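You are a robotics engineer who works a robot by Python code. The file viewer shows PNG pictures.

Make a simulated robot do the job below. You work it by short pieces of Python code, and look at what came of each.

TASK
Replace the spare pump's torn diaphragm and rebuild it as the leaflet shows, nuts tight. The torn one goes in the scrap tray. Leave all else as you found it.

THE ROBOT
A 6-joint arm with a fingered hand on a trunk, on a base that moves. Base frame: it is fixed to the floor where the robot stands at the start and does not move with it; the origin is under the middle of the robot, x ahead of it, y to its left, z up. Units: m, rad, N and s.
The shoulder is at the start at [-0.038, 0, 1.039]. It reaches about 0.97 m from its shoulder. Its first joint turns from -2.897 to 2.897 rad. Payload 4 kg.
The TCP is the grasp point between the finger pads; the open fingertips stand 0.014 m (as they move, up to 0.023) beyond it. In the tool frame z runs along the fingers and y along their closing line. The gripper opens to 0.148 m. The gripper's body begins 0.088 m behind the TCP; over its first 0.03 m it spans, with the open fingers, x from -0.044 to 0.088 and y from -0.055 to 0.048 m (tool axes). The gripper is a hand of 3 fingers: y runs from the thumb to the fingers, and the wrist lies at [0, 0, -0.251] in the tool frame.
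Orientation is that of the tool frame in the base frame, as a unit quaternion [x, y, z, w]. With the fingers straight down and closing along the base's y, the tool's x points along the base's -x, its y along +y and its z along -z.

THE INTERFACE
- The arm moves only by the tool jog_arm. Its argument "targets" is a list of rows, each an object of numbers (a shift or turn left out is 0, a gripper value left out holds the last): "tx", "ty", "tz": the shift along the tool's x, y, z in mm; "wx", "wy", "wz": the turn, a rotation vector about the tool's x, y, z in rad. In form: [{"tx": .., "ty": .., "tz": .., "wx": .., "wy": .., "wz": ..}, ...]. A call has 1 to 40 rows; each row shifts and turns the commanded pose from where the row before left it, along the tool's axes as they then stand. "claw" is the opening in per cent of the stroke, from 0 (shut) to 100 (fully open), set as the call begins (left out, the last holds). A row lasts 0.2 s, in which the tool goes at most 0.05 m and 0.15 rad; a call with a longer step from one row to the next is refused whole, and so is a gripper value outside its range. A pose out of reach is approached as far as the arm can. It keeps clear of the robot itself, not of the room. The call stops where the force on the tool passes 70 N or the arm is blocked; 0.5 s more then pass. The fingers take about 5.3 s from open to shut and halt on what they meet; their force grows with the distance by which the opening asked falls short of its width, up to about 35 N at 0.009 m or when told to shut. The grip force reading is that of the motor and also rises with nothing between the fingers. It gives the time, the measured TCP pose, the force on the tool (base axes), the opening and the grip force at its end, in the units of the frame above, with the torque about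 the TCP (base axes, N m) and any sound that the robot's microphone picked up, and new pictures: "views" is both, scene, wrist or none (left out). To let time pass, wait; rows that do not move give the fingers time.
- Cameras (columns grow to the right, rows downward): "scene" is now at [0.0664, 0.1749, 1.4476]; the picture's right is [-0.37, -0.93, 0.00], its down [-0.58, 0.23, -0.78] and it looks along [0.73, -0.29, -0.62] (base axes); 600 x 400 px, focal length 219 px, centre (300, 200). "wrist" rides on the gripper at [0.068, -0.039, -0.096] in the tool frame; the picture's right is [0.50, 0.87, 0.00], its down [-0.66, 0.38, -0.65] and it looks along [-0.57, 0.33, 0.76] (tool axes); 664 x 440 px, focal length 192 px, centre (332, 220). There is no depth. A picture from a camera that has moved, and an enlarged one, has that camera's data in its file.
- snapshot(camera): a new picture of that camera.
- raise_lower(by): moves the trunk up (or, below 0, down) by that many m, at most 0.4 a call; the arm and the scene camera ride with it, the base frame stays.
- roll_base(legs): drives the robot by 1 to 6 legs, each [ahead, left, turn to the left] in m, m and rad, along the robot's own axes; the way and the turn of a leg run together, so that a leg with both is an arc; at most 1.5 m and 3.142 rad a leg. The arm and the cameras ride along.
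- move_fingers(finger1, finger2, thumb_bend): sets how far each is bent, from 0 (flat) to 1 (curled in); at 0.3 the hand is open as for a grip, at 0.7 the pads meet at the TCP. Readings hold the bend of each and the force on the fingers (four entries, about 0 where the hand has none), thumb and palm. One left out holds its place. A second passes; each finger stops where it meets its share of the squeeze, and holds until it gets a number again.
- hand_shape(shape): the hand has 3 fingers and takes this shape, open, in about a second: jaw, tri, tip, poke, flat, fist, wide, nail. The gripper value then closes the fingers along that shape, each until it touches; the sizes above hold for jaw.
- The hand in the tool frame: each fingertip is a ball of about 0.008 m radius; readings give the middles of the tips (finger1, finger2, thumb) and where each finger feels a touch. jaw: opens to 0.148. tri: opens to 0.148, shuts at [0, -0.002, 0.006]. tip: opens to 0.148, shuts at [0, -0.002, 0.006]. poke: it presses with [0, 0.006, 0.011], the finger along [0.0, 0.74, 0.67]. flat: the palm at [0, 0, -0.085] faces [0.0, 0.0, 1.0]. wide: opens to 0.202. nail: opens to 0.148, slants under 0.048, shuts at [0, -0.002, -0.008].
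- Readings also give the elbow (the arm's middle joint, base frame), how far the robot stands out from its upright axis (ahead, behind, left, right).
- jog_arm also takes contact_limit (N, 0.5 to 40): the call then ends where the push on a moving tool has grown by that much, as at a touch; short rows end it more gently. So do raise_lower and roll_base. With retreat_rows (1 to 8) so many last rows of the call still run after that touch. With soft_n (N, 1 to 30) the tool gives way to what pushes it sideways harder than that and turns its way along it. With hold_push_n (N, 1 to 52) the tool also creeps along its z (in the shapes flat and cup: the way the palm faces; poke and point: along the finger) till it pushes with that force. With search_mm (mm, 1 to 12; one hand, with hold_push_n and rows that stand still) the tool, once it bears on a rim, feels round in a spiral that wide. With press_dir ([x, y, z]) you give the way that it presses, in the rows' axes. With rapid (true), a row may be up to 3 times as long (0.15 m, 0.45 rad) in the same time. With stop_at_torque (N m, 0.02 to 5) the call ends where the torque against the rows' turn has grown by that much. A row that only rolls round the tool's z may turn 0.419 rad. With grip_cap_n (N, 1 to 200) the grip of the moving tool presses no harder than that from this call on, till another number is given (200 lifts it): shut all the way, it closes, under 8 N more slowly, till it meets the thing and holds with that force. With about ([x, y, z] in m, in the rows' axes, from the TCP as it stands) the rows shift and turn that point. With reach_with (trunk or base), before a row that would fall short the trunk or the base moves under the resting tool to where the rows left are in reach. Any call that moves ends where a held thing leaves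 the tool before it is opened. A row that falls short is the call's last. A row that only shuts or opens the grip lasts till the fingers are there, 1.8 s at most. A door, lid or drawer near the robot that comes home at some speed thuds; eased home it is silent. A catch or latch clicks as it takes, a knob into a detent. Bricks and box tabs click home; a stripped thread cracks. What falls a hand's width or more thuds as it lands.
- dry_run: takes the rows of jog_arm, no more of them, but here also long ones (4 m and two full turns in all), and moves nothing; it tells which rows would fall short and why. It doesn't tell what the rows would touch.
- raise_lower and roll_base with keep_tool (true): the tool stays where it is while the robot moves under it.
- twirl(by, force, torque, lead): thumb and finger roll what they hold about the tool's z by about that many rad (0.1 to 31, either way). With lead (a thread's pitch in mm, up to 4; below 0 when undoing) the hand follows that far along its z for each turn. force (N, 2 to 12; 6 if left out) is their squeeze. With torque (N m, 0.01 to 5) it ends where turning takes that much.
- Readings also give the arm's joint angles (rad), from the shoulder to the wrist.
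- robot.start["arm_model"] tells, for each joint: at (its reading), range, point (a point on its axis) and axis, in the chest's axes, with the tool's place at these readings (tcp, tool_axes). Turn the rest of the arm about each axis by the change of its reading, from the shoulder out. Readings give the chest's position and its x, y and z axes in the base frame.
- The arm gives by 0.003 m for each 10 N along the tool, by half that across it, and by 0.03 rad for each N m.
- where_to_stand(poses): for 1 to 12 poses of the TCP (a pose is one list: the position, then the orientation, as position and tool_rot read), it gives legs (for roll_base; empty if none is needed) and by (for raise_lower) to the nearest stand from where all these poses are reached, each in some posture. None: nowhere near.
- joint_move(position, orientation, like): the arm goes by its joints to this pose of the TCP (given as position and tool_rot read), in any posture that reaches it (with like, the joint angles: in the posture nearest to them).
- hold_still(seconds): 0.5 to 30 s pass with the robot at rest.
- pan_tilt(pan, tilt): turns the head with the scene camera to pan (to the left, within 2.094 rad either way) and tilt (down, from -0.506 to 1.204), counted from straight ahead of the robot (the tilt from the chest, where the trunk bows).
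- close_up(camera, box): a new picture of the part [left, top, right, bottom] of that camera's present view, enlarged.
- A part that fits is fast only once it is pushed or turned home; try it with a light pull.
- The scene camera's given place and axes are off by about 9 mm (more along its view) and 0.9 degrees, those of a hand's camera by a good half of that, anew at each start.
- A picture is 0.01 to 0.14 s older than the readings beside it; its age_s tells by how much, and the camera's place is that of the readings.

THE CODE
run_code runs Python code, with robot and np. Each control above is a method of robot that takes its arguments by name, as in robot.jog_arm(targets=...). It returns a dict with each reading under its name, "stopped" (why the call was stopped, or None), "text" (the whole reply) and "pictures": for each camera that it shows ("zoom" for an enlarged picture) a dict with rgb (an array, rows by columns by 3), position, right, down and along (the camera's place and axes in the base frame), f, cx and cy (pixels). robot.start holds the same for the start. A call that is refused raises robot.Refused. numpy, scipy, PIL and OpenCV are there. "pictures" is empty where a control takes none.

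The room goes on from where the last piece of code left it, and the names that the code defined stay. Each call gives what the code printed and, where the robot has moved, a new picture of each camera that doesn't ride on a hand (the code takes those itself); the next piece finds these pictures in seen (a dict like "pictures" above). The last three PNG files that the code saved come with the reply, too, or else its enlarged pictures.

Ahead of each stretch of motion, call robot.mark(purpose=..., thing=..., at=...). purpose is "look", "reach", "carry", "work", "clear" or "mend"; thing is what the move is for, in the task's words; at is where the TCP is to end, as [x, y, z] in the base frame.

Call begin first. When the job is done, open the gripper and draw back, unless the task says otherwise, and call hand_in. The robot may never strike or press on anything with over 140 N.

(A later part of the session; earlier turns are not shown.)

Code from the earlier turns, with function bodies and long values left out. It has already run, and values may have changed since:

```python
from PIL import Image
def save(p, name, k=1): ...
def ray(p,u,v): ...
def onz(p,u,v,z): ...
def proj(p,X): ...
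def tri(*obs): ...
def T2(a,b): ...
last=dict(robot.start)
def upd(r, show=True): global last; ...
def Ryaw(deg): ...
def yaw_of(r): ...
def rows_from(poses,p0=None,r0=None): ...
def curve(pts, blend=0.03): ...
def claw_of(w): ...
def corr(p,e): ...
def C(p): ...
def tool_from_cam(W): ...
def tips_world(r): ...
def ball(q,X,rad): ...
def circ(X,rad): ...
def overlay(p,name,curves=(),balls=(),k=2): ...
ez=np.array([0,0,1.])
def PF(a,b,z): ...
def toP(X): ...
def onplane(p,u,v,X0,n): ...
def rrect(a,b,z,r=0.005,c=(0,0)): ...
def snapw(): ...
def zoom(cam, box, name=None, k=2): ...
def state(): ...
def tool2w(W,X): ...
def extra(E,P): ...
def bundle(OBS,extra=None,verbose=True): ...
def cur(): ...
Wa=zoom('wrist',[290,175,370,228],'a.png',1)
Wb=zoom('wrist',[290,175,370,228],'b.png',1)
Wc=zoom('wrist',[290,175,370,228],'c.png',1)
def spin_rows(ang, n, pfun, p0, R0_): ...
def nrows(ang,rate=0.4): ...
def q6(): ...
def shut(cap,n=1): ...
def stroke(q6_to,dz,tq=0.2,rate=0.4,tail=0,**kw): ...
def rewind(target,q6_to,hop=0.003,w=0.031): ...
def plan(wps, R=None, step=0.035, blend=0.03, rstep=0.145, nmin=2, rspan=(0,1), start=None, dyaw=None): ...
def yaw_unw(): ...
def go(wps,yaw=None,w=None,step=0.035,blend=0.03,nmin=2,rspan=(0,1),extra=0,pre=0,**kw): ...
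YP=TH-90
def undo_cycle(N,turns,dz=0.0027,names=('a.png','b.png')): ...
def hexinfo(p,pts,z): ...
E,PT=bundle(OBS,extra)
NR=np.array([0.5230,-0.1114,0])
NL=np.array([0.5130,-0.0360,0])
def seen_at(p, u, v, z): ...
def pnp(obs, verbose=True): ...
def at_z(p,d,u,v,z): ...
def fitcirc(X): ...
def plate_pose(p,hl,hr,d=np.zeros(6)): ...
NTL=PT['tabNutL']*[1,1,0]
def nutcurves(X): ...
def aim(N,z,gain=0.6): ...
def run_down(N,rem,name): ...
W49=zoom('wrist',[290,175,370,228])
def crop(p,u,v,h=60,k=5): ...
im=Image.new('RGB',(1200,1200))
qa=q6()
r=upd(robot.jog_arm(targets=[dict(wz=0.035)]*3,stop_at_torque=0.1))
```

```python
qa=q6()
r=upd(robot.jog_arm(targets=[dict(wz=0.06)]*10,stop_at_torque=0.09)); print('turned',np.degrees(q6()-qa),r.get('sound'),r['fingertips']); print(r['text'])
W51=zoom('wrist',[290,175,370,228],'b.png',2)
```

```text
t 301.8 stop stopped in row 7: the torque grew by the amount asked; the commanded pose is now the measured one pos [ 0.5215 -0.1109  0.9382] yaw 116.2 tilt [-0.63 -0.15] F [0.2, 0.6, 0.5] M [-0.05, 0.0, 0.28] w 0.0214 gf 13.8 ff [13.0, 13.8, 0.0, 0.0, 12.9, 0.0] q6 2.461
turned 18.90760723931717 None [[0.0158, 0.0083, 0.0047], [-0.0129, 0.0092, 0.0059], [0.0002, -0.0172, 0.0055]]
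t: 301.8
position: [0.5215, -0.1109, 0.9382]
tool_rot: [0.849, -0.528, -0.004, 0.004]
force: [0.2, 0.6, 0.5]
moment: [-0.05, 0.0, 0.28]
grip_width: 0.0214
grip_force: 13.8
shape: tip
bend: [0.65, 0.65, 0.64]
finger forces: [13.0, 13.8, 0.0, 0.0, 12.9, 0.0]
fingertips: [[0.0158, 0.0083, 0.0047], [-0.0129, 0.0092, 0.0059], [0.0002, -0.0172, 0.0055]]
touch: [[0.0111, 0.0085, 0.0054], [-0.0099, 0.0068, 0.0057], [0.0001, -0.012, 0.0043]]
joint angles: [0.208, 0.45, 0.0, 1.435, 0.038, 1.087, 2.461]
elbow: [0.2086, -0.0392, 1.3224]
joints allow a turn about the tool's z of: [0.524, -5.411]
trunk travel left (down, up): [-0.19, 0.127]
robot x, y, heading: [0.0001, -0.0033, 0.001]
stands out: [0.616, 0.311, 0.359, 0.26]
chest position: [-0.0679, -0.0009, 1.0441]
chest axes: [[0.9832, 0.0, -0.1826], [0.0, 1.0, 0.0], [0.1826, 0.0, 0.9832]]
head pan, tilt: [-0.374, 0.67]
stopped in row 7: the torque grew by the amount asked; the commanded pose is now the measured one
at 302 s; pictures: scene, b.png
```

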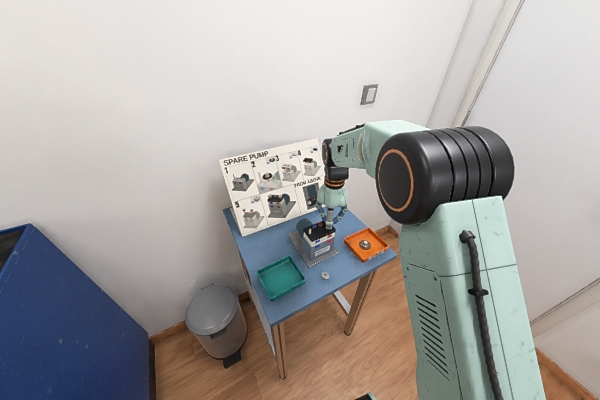

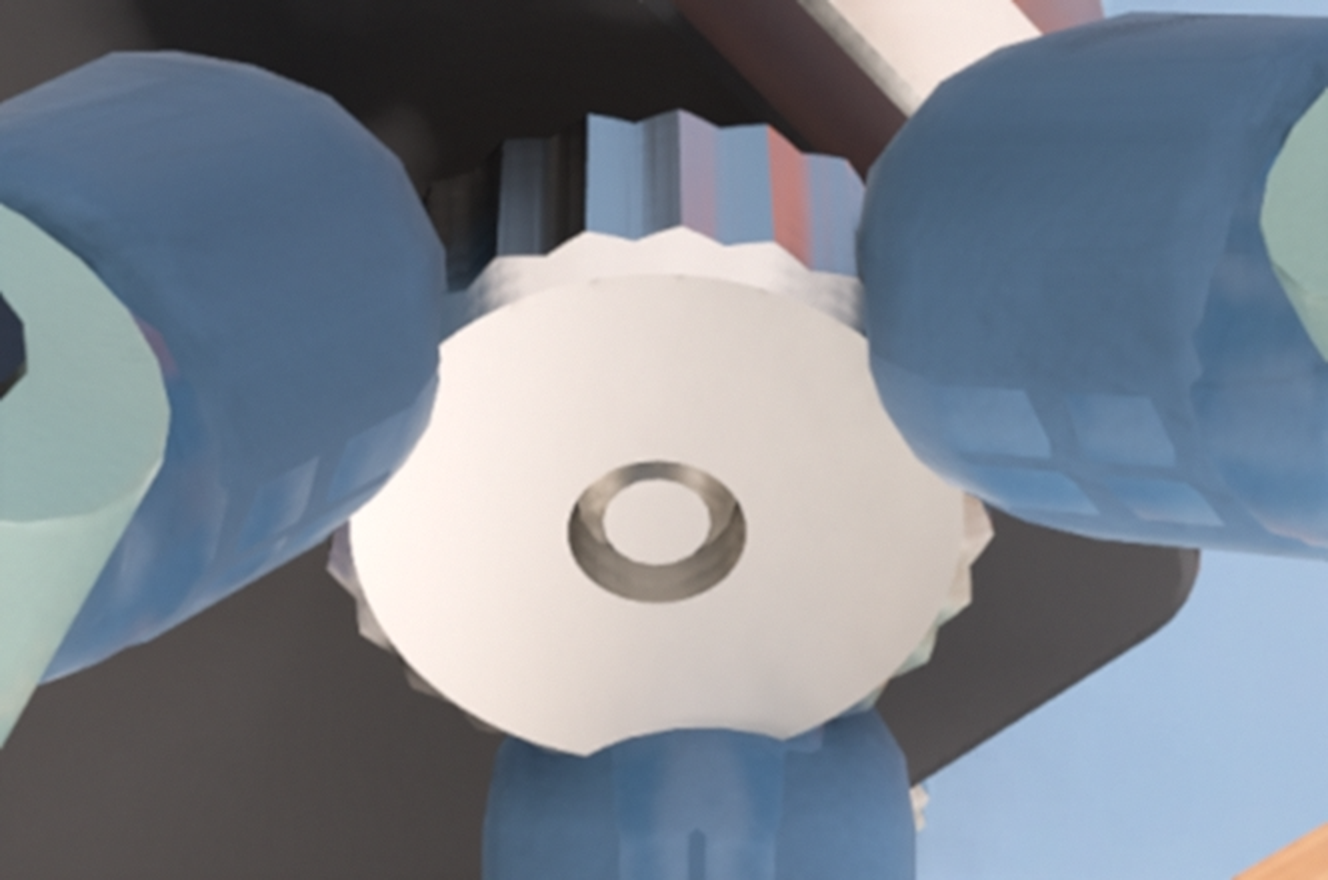

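```python
p,_=cur()
robot.mark(purpose='clear',thing='right nut',at=[float(p[0]),float(p[1]),float(p[2])])
r=upd(robot.jog_arm(targets=[dict(tx=0.)],claw=claw_of(0.036)))
W52=zoom('wrist',[290,175,370,228],'a.png',1)
robot.mark(purpose='reach',thing='left nut',at=[float(NTL[0]),float(NTL[1]),0.8183])
r=go([[p[0],p[1],0.975],NTL+[0,0,0.975],NTL+[0,0,0.842]],YP,blend=0.025,rspan=(0.08,0.9)); state()
W53=zoom('wrist',[270,140,390,220],'b.png'); S53=zoom('scene',[280,210,380,285],'c.png')
```

```text
t 303.0 stop None pos [ 0.5214 -0.111   0.9381] yaw 115.7 tilt [-0.63 -0.14] F [0.0, 0.8, 0.0] M [0.0, 0.05, -0.01] w 0.0353 gf 0.0 ff [0.0, 0.0, 0.0, 0.0, 0.0, 0.0] q6 2.47
t 308.7 stop None pos [ 0.4139 -0.0529  0.8398] yaw -82.5 tilt [0. 0.] F [-0.8, -0.5, -0.2] M [0.01, 0.01, -0.02] w 0.0351 gf 0.1 ff [0.0, 0.0, 0.0, 0.0, 0.1, 0.0] q6 -0.276
cam-tcp [ 0.4143 -0.0526  0.8405] [-82.5281  -0.0201   0.0018]
at 309 s; pictures: scene, a.png, b.png, c.png
```

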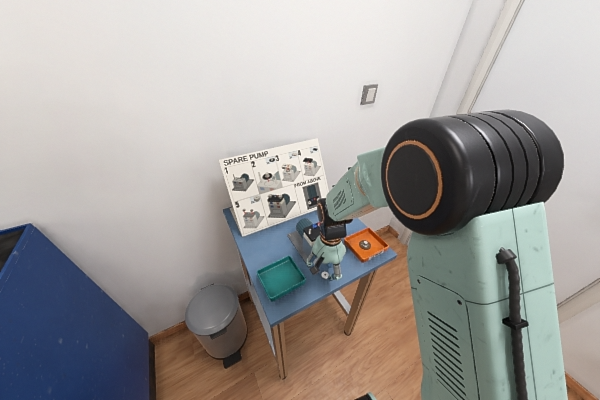

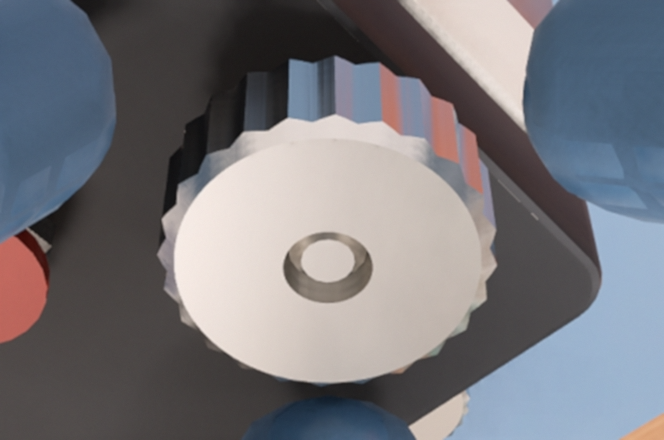

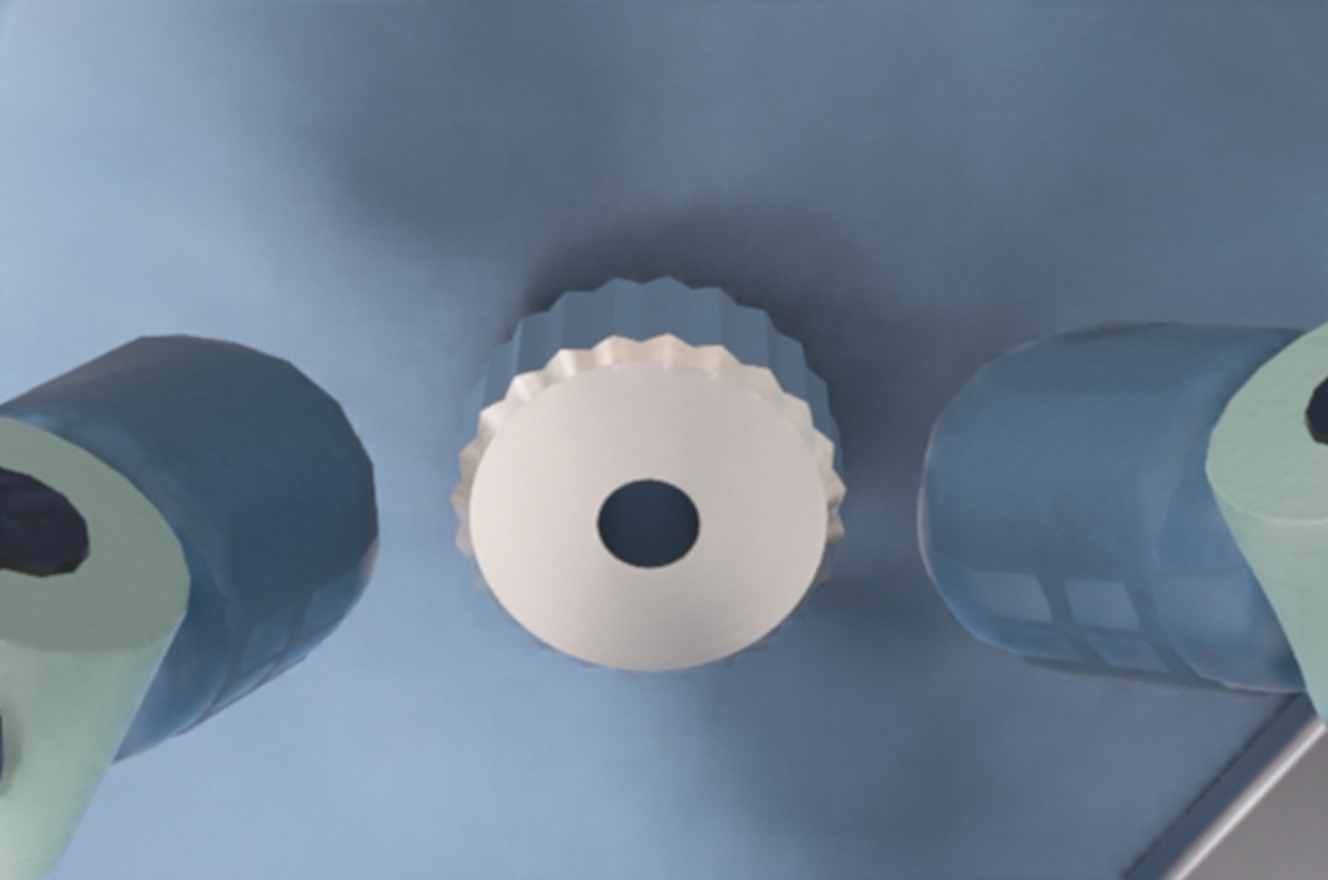

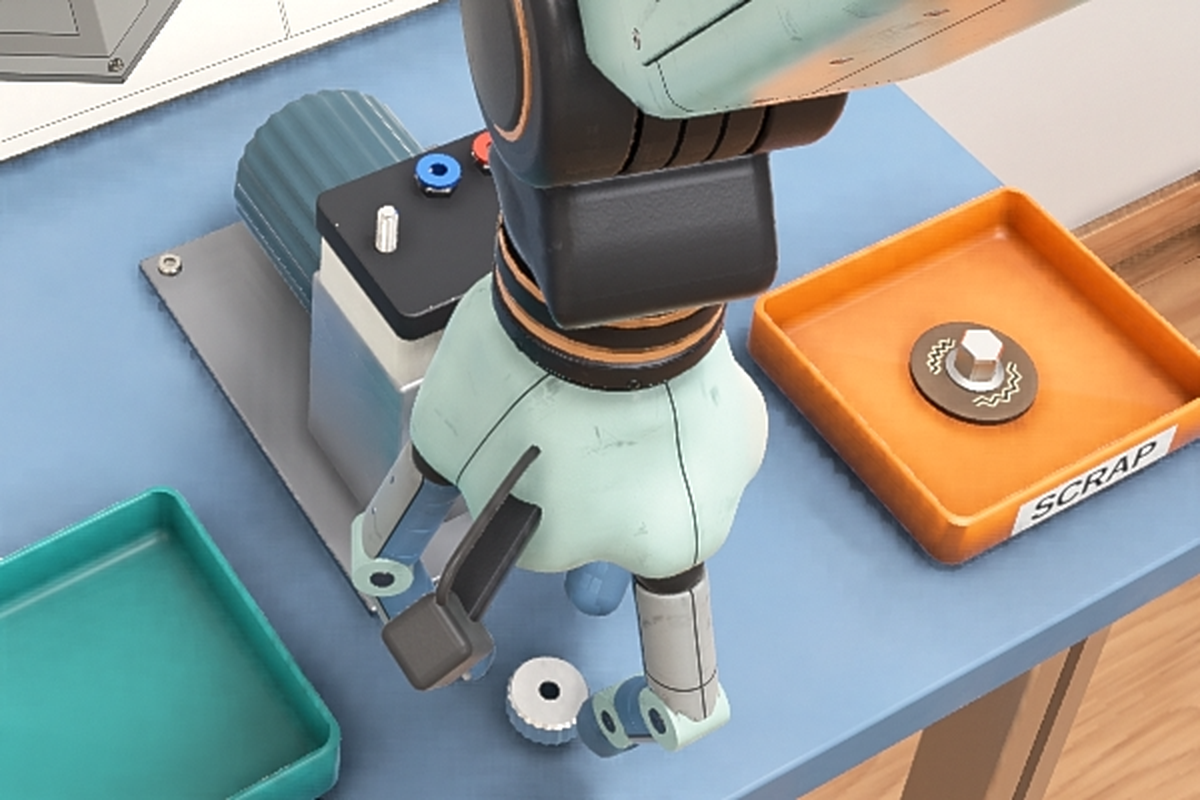

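```python
X=seen_at(W53,649,523,0.8174); print(X)
r=go([[X[0],X[1],0.832],[X[0],X[1],0.8180]],YP,step=0.005,blend=0.004,contact_limit=3); state()
assert cur()[0][2]<0.8198
r=shut(10,2); state(); print(r.get('touch'),r['fingertips'],r.get('mean force'))
W54=zoom('wrist',[290,175,370,228],'a.png',1)
assert r['grip_force']>4 and abs(r['grip_width']-0.021)<0.004 and all(t is not None and t[2]<0.008 for t in r['touch'])
robot.mark(purpose='carry',thing='left nut',at=[float(NL[0]),float(NL[1]),0.941])
p,_=cur()
r=go([[p[0],p[1],0.988],NL+[0,0,0.988],NL+[0,0,0.963]],71,blend=0.035,step=0.03,rspan=(0.1,1)); state(); print(r.get('touch'))
W55=zoom('wrist',[290,150,370,228],'a.png'); W55f=zoom('wrist',[170,10,490,222],'b.png'); S55=zoom('scene',[285,198,355,255],'c.png')
```

```text
[ 0.4135 -0.0515  0.8174]
t 310.5 stop None pos [ 0.4122 -0.0499  0.8192] yaw -82.5 tilt [0. 0.] F [-0.3, 0.4, -0.3] M [0.02, 0.01, -0.01] w 0.0351 gf 0.0 ff [0.1, 0.0, 0.0, 0.0, 0.0, 0.0] q6 -0.272
cam-tcp [ 0.4132 -0.0502  0.8194] [-82.5996  -0.0181  -0.02  ]
t 311.8 stop None pos [ 0.4122 -0.0499  0.8192] yaw -82.5 tilt [ 0.09 -0.08] F [0.4, 0.3, 0.2] M [0.0, -0.01, -0.01] w 0.0194 gf 6.9 ff [5.6, 7.0, 0.0, 0.0, 6.9, 0.1] q6 -0.272
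cam-tcp [ 0.4132 -0.0502  0.8194] [-82.6026  -0.0619   0.0225]
[[0.0122, 0.0069, 0.0047], [-0.0116, 0.0067, 0.0063], [0.0003, -0.0111, 0.0058]] [[0.016, 0.0106, 0.0048], [-0.0154, 0.0101, 0.0062], [-0.0002, -0.0162, 0.0055]] [0.1, -0.06, 0.43]
t 317.1 stop None pos [ 0.5133 -0.0374  0.9609] yaw 71.0 tilt [ 0.29 -0.21] F [-0.9, 0.0, -0.5] M [-0.01, -0.03, -0.02] w 0.018 gf 7.5 ff [6.2, 7.2, 0.0, 0.0, 7.9, 0.1] q6 -2.889
cam-tcp [ 0.5134 -0.0366  0.9615] [71.0598  0.0704 -0.3838]
[[0.0114, 0.0065, 0.0049], [-0.0112, 0.0061, 0.0056], [-0.0003, -0.011, 0.0058]]
at 317 s; pictures: scene, a.png, b.png, c.png
```

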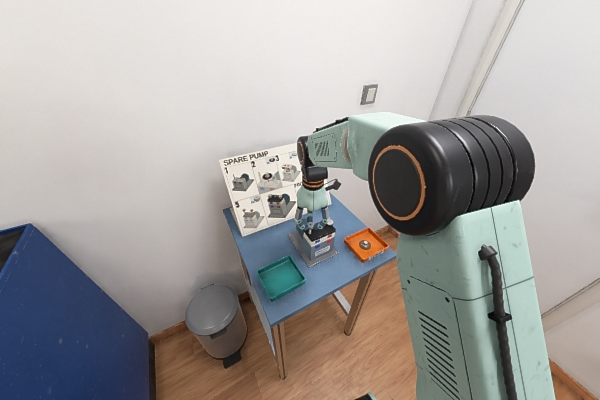

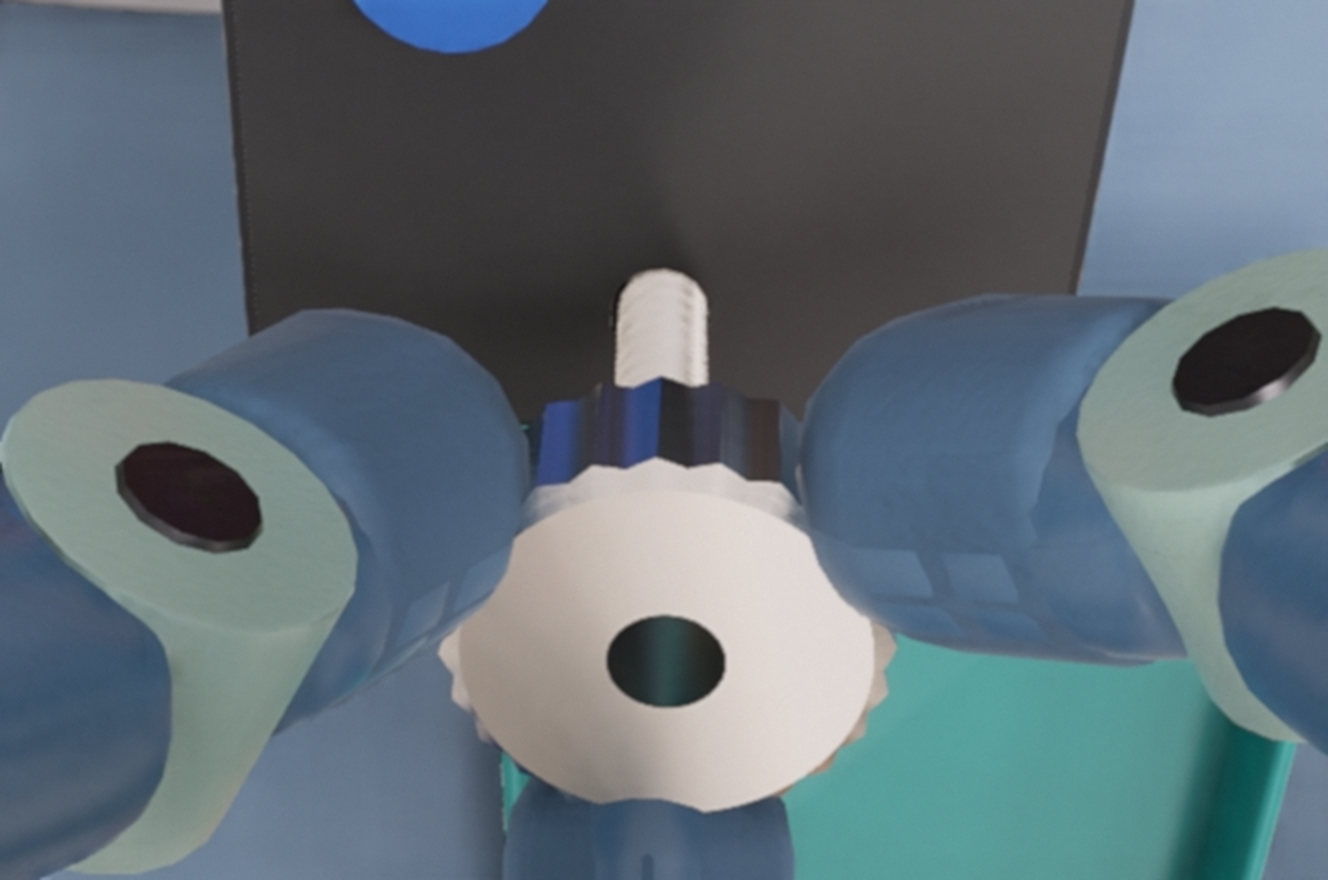

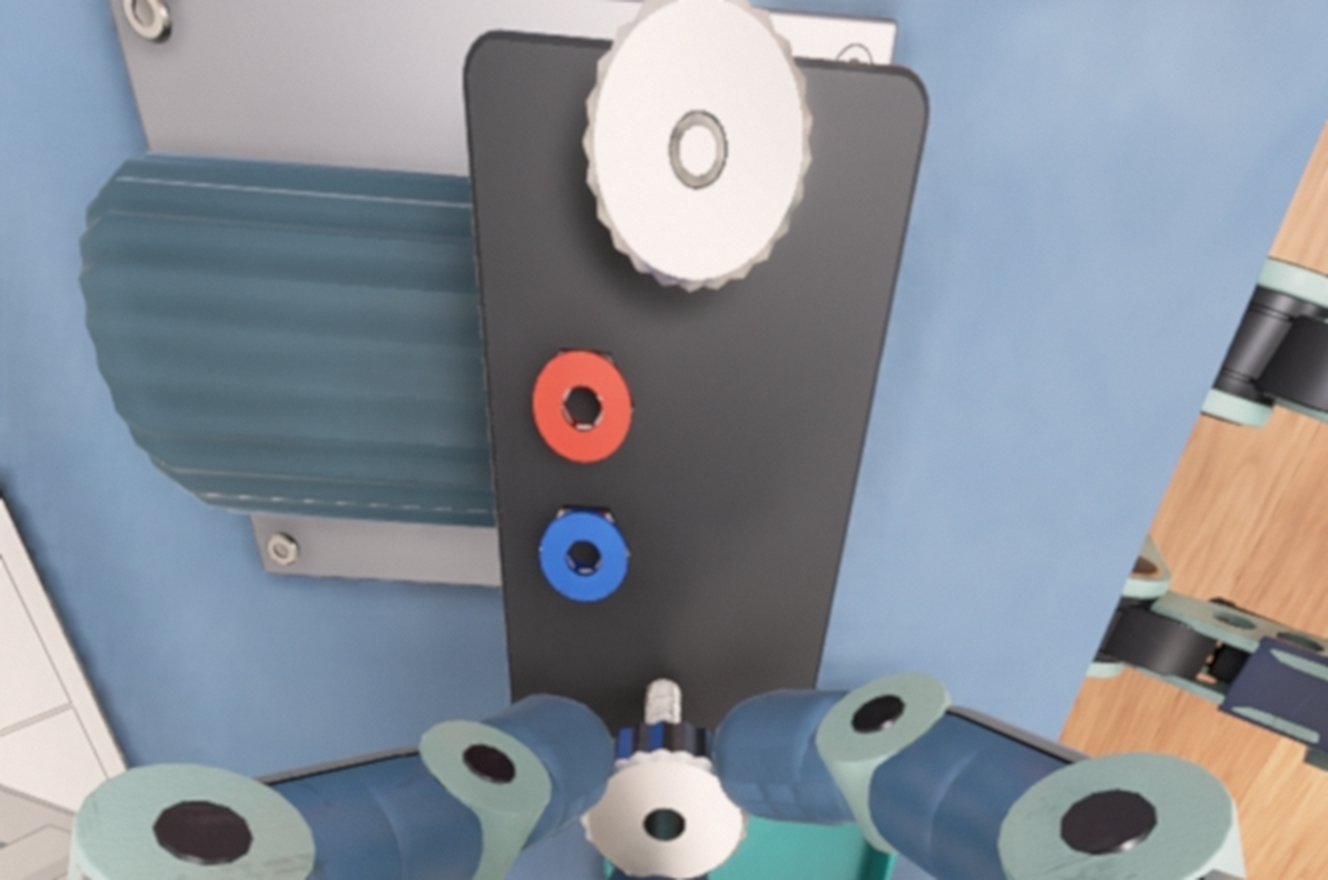

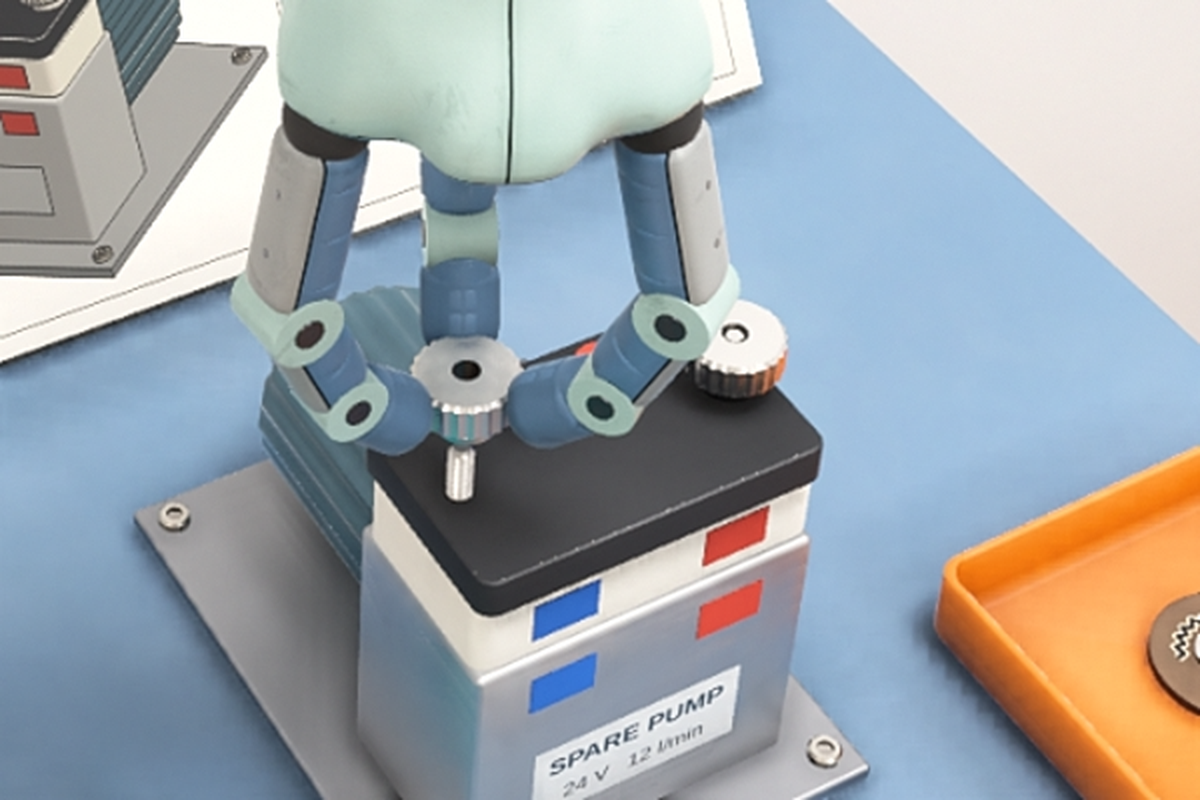

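```python
d,p,R=pnp([(W55f,698,150,'studR'),(W55f,894,19,'cFR'),(W55f,144,13,'scBR'),(W55f,281,551,'scBL'),(W55f,266,571,'cBL'),(W55,662,309,'baseL')])
q=corr(W55,E['w']+d)
X,e=tri((q,666.5/2,663/2),(C(S55),466/2,369/2)); print(X,X-NL,e)
S55b=zoom('scene',[300,216,324,234])
overlay(S55b,'b.png',nutcurves(X)); Wq=corr(W55,d); overlay(Wq,'a.png',nutcurves(X)+[circ(PT['baseL'],0.003)])
```

```text
pnp d [-0.2373 -0.5251 -0.1396 -2.7088 -0.5272  2.3037] res [-1.  -0.3  0.7  1.1 -0.4  0.1 -0.2 -0.6 -0.2 -0.4  0.6  0. ] tool [ 0.5138 -0.036   0.9621] [70.9655 -0.0691 -0.2888]
[ 0.5126 -0.036   0.9607] [-0.0004  0.      0.9607] [5.1463029936439915e-05, 5.1463029936373454e-05]
at 317 s; pictures: b.png, a.png
```

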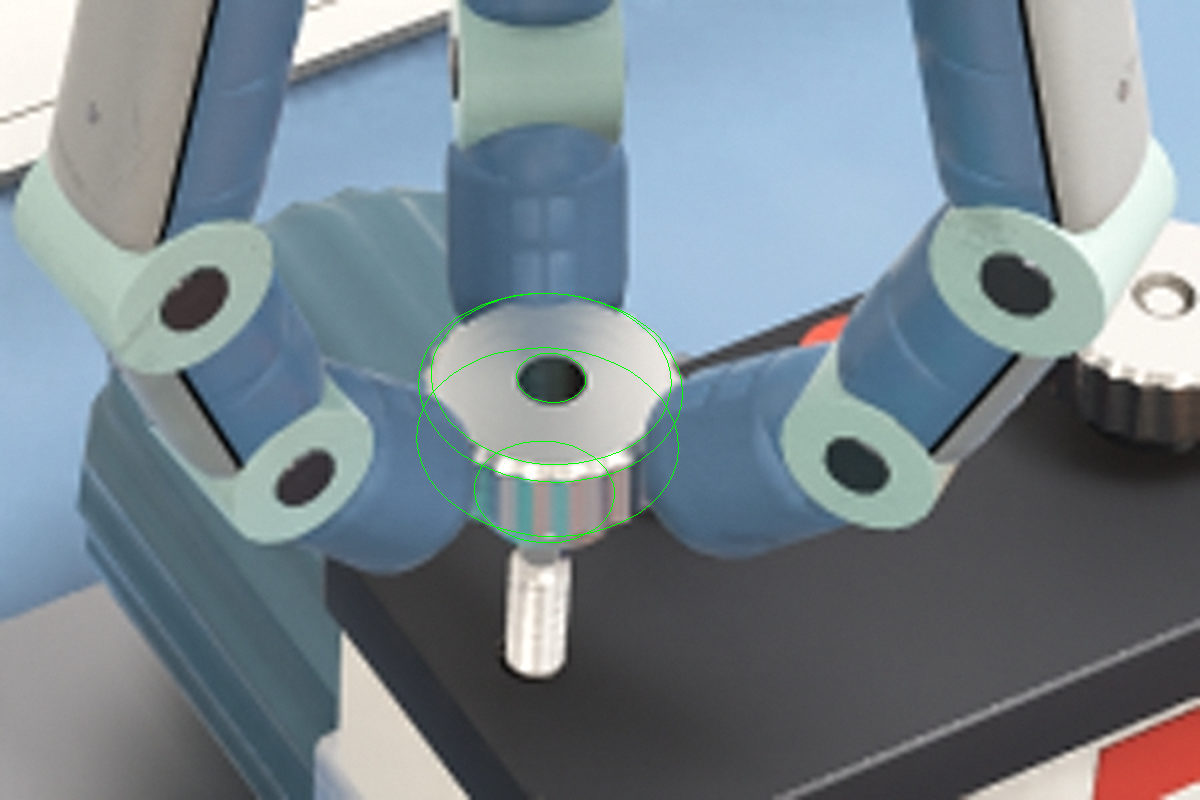

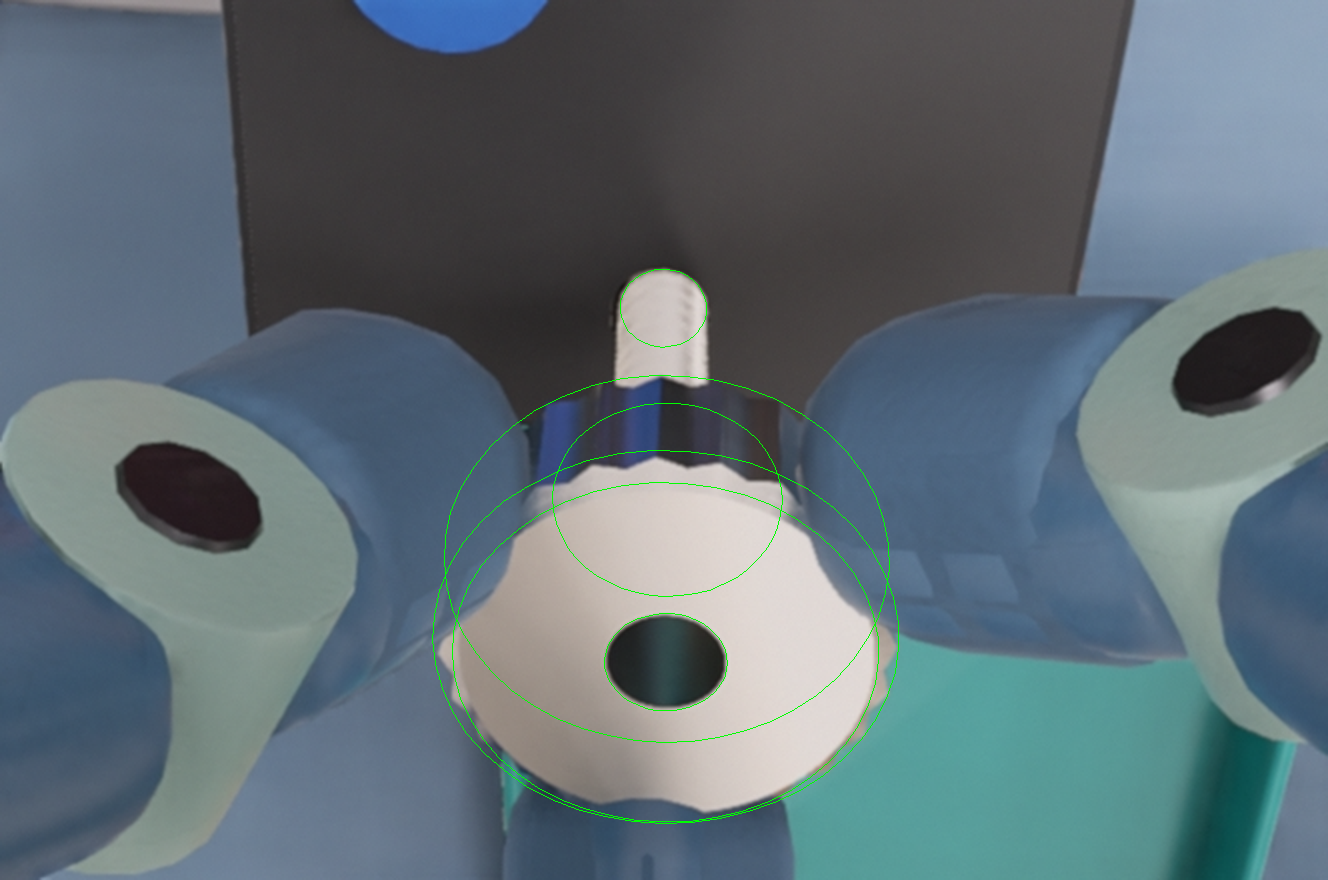

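```python
pc,Rc=cur(); tgt=pc+np.array([0.0006,0.0005,0])
zs=[0.004,0.0065,0.0085,0.0105,0.0125,0.015,0.0175,0.0195,0.021,0.0225,0.024,0.025]
poses=[(pc+(tgt-pc)*0.6-ez*0.002,Rc)]+[(tgt-ez*z,Rc) for z in zs]
r=upd(robot.jog_arm(targets=rows_from(poses,pc,Rc),contact_limit=4)); state(); print(r.get('touch'),r.get('sound'))
W56=zoom('wrist',[290,175,370,228],'a.png',1); S56=zoom('scene',[297,216,327,238],'b.png',1)
```

```text
t 319.9 stop stopped in row 12: the force on the tool changed by as much as was asked; the commanded pose now lies on the row's line, as far along as the tool got pos [ 0.5126 -0.0373  0.9422] yaw 71.0 tilt [-0.16  0.03] F [2.3, 0.2, 0.1] M [0.0, -0.05, 0.02] w 0.018 gf 9.0 ff [7.1, 8.7, 0.1, 0.0, 11.2, 0.1] q6 -2.89
cam-tcp [ 0.5135 -0.0371  0.9422] [71.0576 -0.0389  0.1158]
[[0.0109, 0.007, 0.0051], [-0.0109, 0.006, 0.0065], [-0.0002, -0.0105, 0.0056]] None
at 320 s; pictures: scene, a.png, b.png
```

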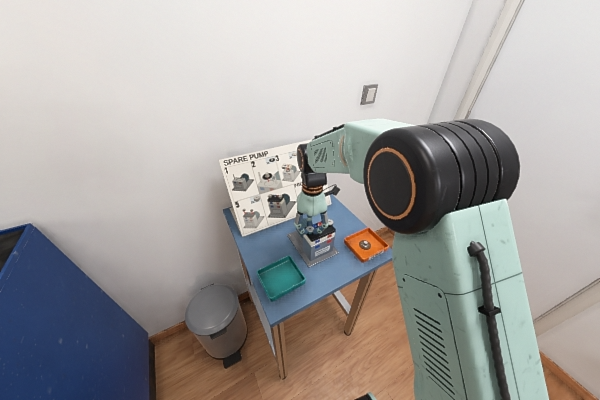

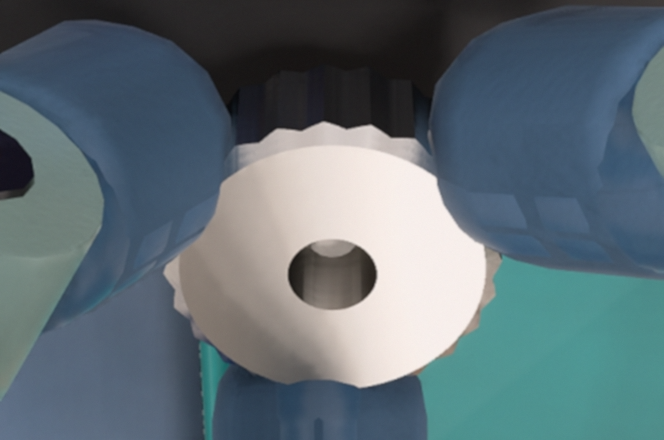

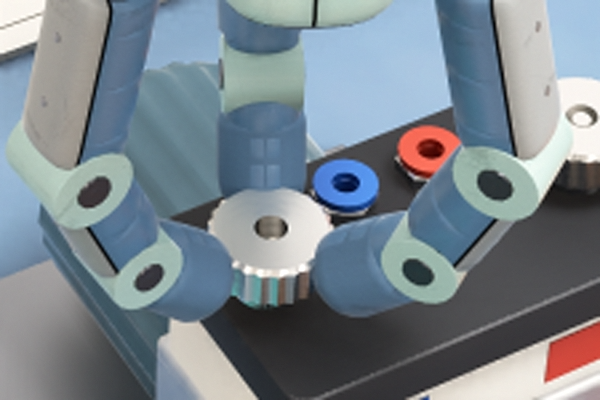

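```python
robot.mark(purpose='work',thing='left nut',at=[float(NL[0]),float(NL[1]),0.9385])
r=stroke(2.92,-0.0015,tq=0.2,tail=2); state()
W57=zoom('wrist',[290,175,370,228],'a.png',1); zoom('scene',[297,216,327,238],'b.png',1);
```

```text
t 324.0 stop None pos [ 0.5118 -0.0358  0.9414] yaw 98.4 tilt [0.07 0.09] F [3.0, -0.5, 0.4] M [0.02, 0.01, 0.02] w 0.0178 gf 10.0 ff [7.6, 8.6, 0.1, 0.1, 11.4, 0.1] q6 2.918
   mean F [2.4, -0.71, 0.06] touch [[0.0111, 0.0069, 0.0055], [-0.0109, 0.0065, 0.006], [0.0004, -0.0114, 0.0062]] sound None
cam-tcp [ 0.5128 -0.0353  0.9416] [98.3557 -0.0627 -0.101 ]
at 324 s; pictures: scene, a.png, b.png
```

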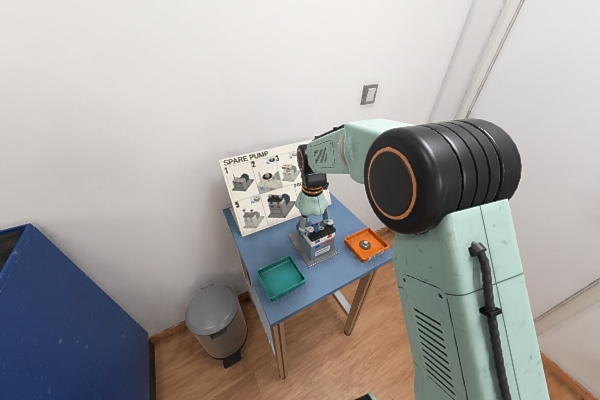

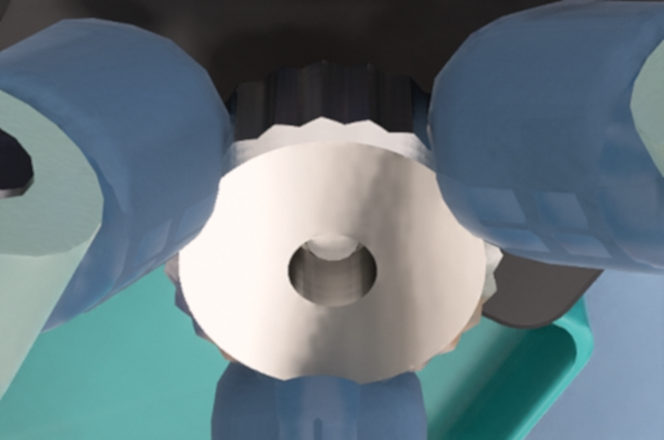

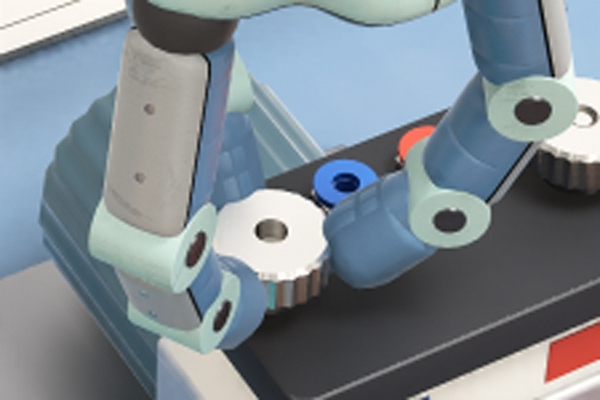

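```python
remL=3.07
for name in ('a.png','b.png','c.png'):
    remL=run_down(NL,remL,name); print('rem',remL)
    if last['stopped']: break
```

```text
t 328.4 stop None pos [ 0.5127 -0.036   0.939 ] yaw 73.2 tilt [ 0.16 -0.02] F [-0.7, 0.3, -0.1] M [-0.01, -0.02, 0.02] w 0.0313 gf 0.0 ff [0.1, 0.1, 0.0, 0.0, 0.0, 0.0] q6 -2.925
t 329.5 stop None pos [ 0.5123 -0.0359  0.9385] yaw 73.0 tilt [ 0.16 -0.02] F [-1.2, 0.3, -0.4] M [-0.01, -0.02, 0.0] w 0.021 gf 7.9 ff [7.9, 7.7, 0.0, 0.0, 7.3, 0.0] q6 -2.922
t 333.2 stop None pos [ 0.5125 -0.0363  0.9392] yaw 98.3 tilt [ 0.09 -0.07] F [-0.6, 0.7, 0.2] M [0.01, 0.02, 0.04] w 0.0202 gf 12.1 ff [11.0, 10.7, 0.0, 0.1, 10.3, 0.1] q6 2.922
   mean F [-1.32, 0.23, -0.02] touch [[0.0117, 0.0057, 0.0059], [-0.0102, 0.0065, 0.0059], [-0.0006, -0.0118, 0.0048]] sound None
cam-tcp [ 0.5123 -0.0363  0.9395] [98.2208 -0.0107 -0.1245]
rem 2.140535132343331
t 337.8 stop None pos [ 0.512  -0.0352  0.9401] yaw 72.9 tilt [-0.02 -0.16] F [-0.2, 0.2, 0.2] M [0.02, -0.02, 0.02] w 0.0306 gf 0.0 ff [0.0, 0.0, 0.0, 0.0, 0.0, 0.0] q6 -2.916
t 339.0 stop None pos [ 0.5116 -0.0352  0.9398] yaw 72.8 tilt [ 0.23 -0.12] F [0.3, 0.5, 0.5] M [0.03, -0.01, 0.02] w 0.02 gf 8.3 ff [7.5, 7.6, 0.0, 0.0, 7.0, 0.1] q6 -2.915
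t 342.8 stop None pos [ 0.5128 -0.037   0.9394] yaw 98.4 tilt [0.06 0.25] F [-0.8, 0.7, 0.3] M [0.0, -0.04, 0.05] w 0.0214 gf 8.5 ff [8.6, 7.8, 0.0, 0.0, 7.3, 0.0] q6 2.911
   mean F [-0.64, 0.02, -0.32] touch [[0.0109, 0.0071, 0.0053], [-0.0096, 0.0067, 0.0057], [-0.0007, -0.0123, 0.0052]] sound None
cam-tcp [ 0.5127 -0.0361  0.9395] [98.4617 -0.2332 -0.1149]
rem 1.211070264686662
t 347.3 stop None pos [ 0.5134 -0.035   0.9402] yaw 73.0 tilt [0.18 0.14] F [1.0, 0.2, -0.8] M [0.03, 0.04, 0.0] w 0.0288 gf 0.0 ff [0.1, 0.1, 0.1, 0.0, 0.0, 0.0] q6 -2.922
t 348.2 stop None pos [ 0.5135 -0.0355  0.9401] yaw 72.8 tilt [0.18 0.14] F [0.5, -0.5, -0.3] M [-0.01, 0.0, 0.0] w 0.0172 gf 8.5 ff [8.1, 6.8, 0.0, 0.0, 8.1, 0.0] q6 -2.918
t 352.1 stop None pos [ 0.5138 -0.0357  0.9379] yaw 98.2 tilt [ 0.25 -0.06] F [-2.1, 0.8, -1.0] M [-0.03, 0.0, 0.0] w 0.0174 gf 8.2 ff [10.3, 9.3, 0.0, 0.0, 9.5, 0.0] q6 2.923
   mean F [-1.29, 0.6, 0.06] touch [[0.011, 0.0058, 0.0062], [-0.0106, 0.006, 0.0064], [-0.0002, -0.0115, 0.0061]] sound None
cam-tcp [ 0.5133 -0.0356  0.9384] [98.1662  0.0596 -0.1717]
rem 0.2816053970299932
at 352 s; pictures: scene, a.png, b.png, c.png
```

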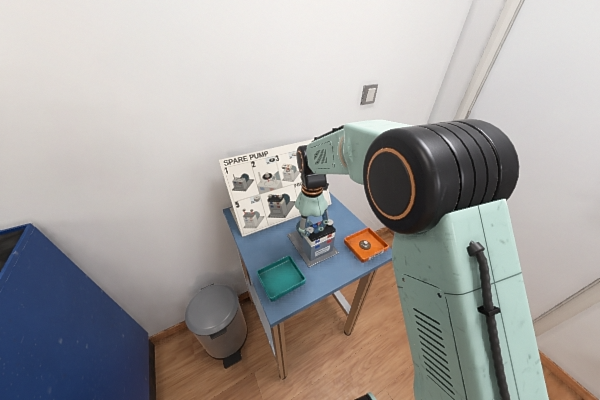

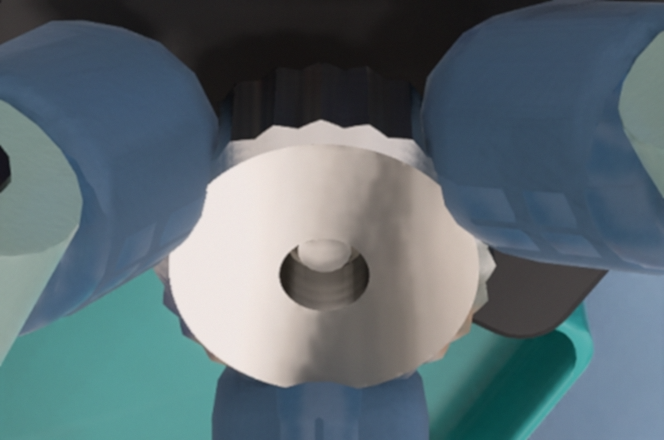

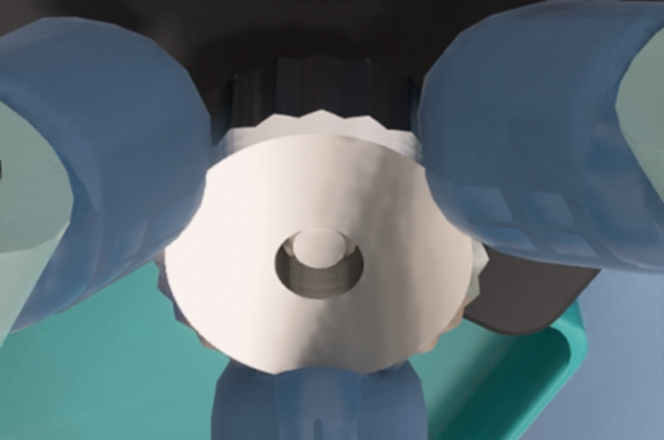

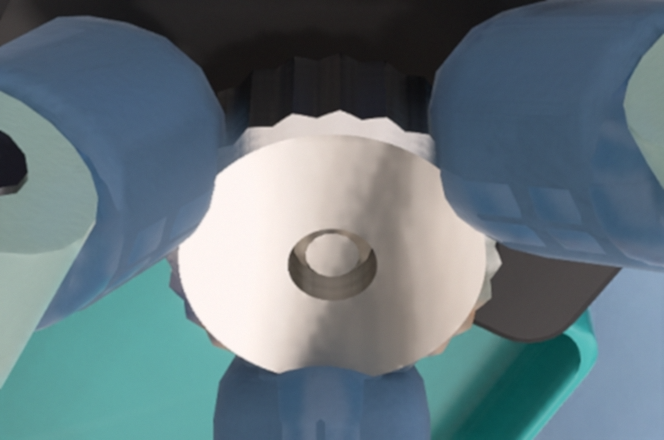

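```python
r=rewind(aim(NL,0.9388),-1.78,hop=0.004)
r=shut(14); state()
zoom('wrist',[290,175,370,228],'a.png',1)
assert r['grip_force']>4 and abs(r['grip_width']-0.021)<0.0045 and np.linalg.norm(r['force'])<8
qa=q6()
rows=[dict(wz=w,tz=0.15*w) for w in [0.14]+[0.28]*10+[0.2,0.2,0.15,0.15,0.12,0.1]+[0.07]*12]
print(sum(q['wz'] for q in rows)+qa)
r=upd(robot.jog_arm(targets=rows,stop_at_torque=0.25)); print('turned',np.degrees(q6()-qa)); print(r['text'])
W58=zoom('wrist',[290,175,370,228],'b.png',2); zoom('scene',[297,216,327,238],'c.png',1);
```

```text
t 356.0 stop None pos [ 0.5124 -0.037   0.9395] yaw 7.8 tilt [-0.02  0.23] F [0.2, -0.9, 0.0] M [-0.03, 0.01, 0.01] w 0.0299 gf 0.1 ff [0.1, 0.0, 0.1, 0.0, 0.0, 0.1] q6 -1.785
t 357.0 stop None pos [ 0.5125 -0.0374  0.9395] yaw 7.6 tilt [-0.11 -0.01] F [0.3, -0.4, 0.5] M [0.0, -0.01, -0.01] w 0.0181 gf 9.8 ff [8.0, 7.9, 0.0, 0.0, 9.0, 0.1] q6 -1.782
cam-tcp [ 0.5132 -0.0371  0.9392] [7.5898 0.0329 0.0457]
2.918
t 363.0 stop stopped in row 21: the torque grew by the amount asked; the commanded pose is now the measured one pos [ 0.5121 -0.0373  0.9382] yaw 134.6 tilt [ 0.32 -0.13] F [0.9, -0.3, -0.4] M [0.0, -0.01, 0.24] w 0.0179 gf 13.7 ff [13.7, 14.5, 0.0, 0.0, 14.8, 0.0] q6 2.286
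turned 233.07923105921887
t: 363.0
position: [0.5121, -0.0373, 0.9382]
tool_rot: [0.922, -0.386, 0.003, 0.0]
force: [0.9, -0.3, -0.4]
moment: [0.0, -0.01, 0.24]
grip_width: 0.0179
grip_force: 13.7
shape: tip
bend: [0.65, 0.65, 0.66]
finger forces: [13.7, 14.5, 0.0, 0.0, 14.8, 0.0]
fingertips: [[0.0148, 0.0087, 0.0065], [-0.0149, 0.0088, 0.0053], [0.0001, -0.0155, 0.0062]]
touch: [[0.0112, 0.007, 0.0057], [-0.0112, 0.0051, 0.0044], [0.0015, -0.0125, 0.0061]]
joint angles: [0.07, 0.387, 0.0, 1.538, 0.014, 1.03, 2.286]
elbow: [0.1971, -0.0116, 1.3329]
joints allow a turn about the tool's z of: [0.698, -5.236]
trunk travel left (down, up): [-0.19, 0.127]
robot x, y, heading: [0.0001, -0.0033, 0.001]
stands out: [0.618, 0.311, 0.359, 0.26]
chest position: [-0.0679, -0.0009, 1.0441]
chest axes: [[0.9832, 0.0, -0.1826], [0.0, 1.0, 0.0], [0.1826, 0.0, 0.9832]]
head pan, tilt: [-0.374, 0.67]
stopped in row 21: the torque grew by the amount asked; the commanded pose is now the measured one
at 363 s; pictures: scene, a.png, b.png, c.png
```

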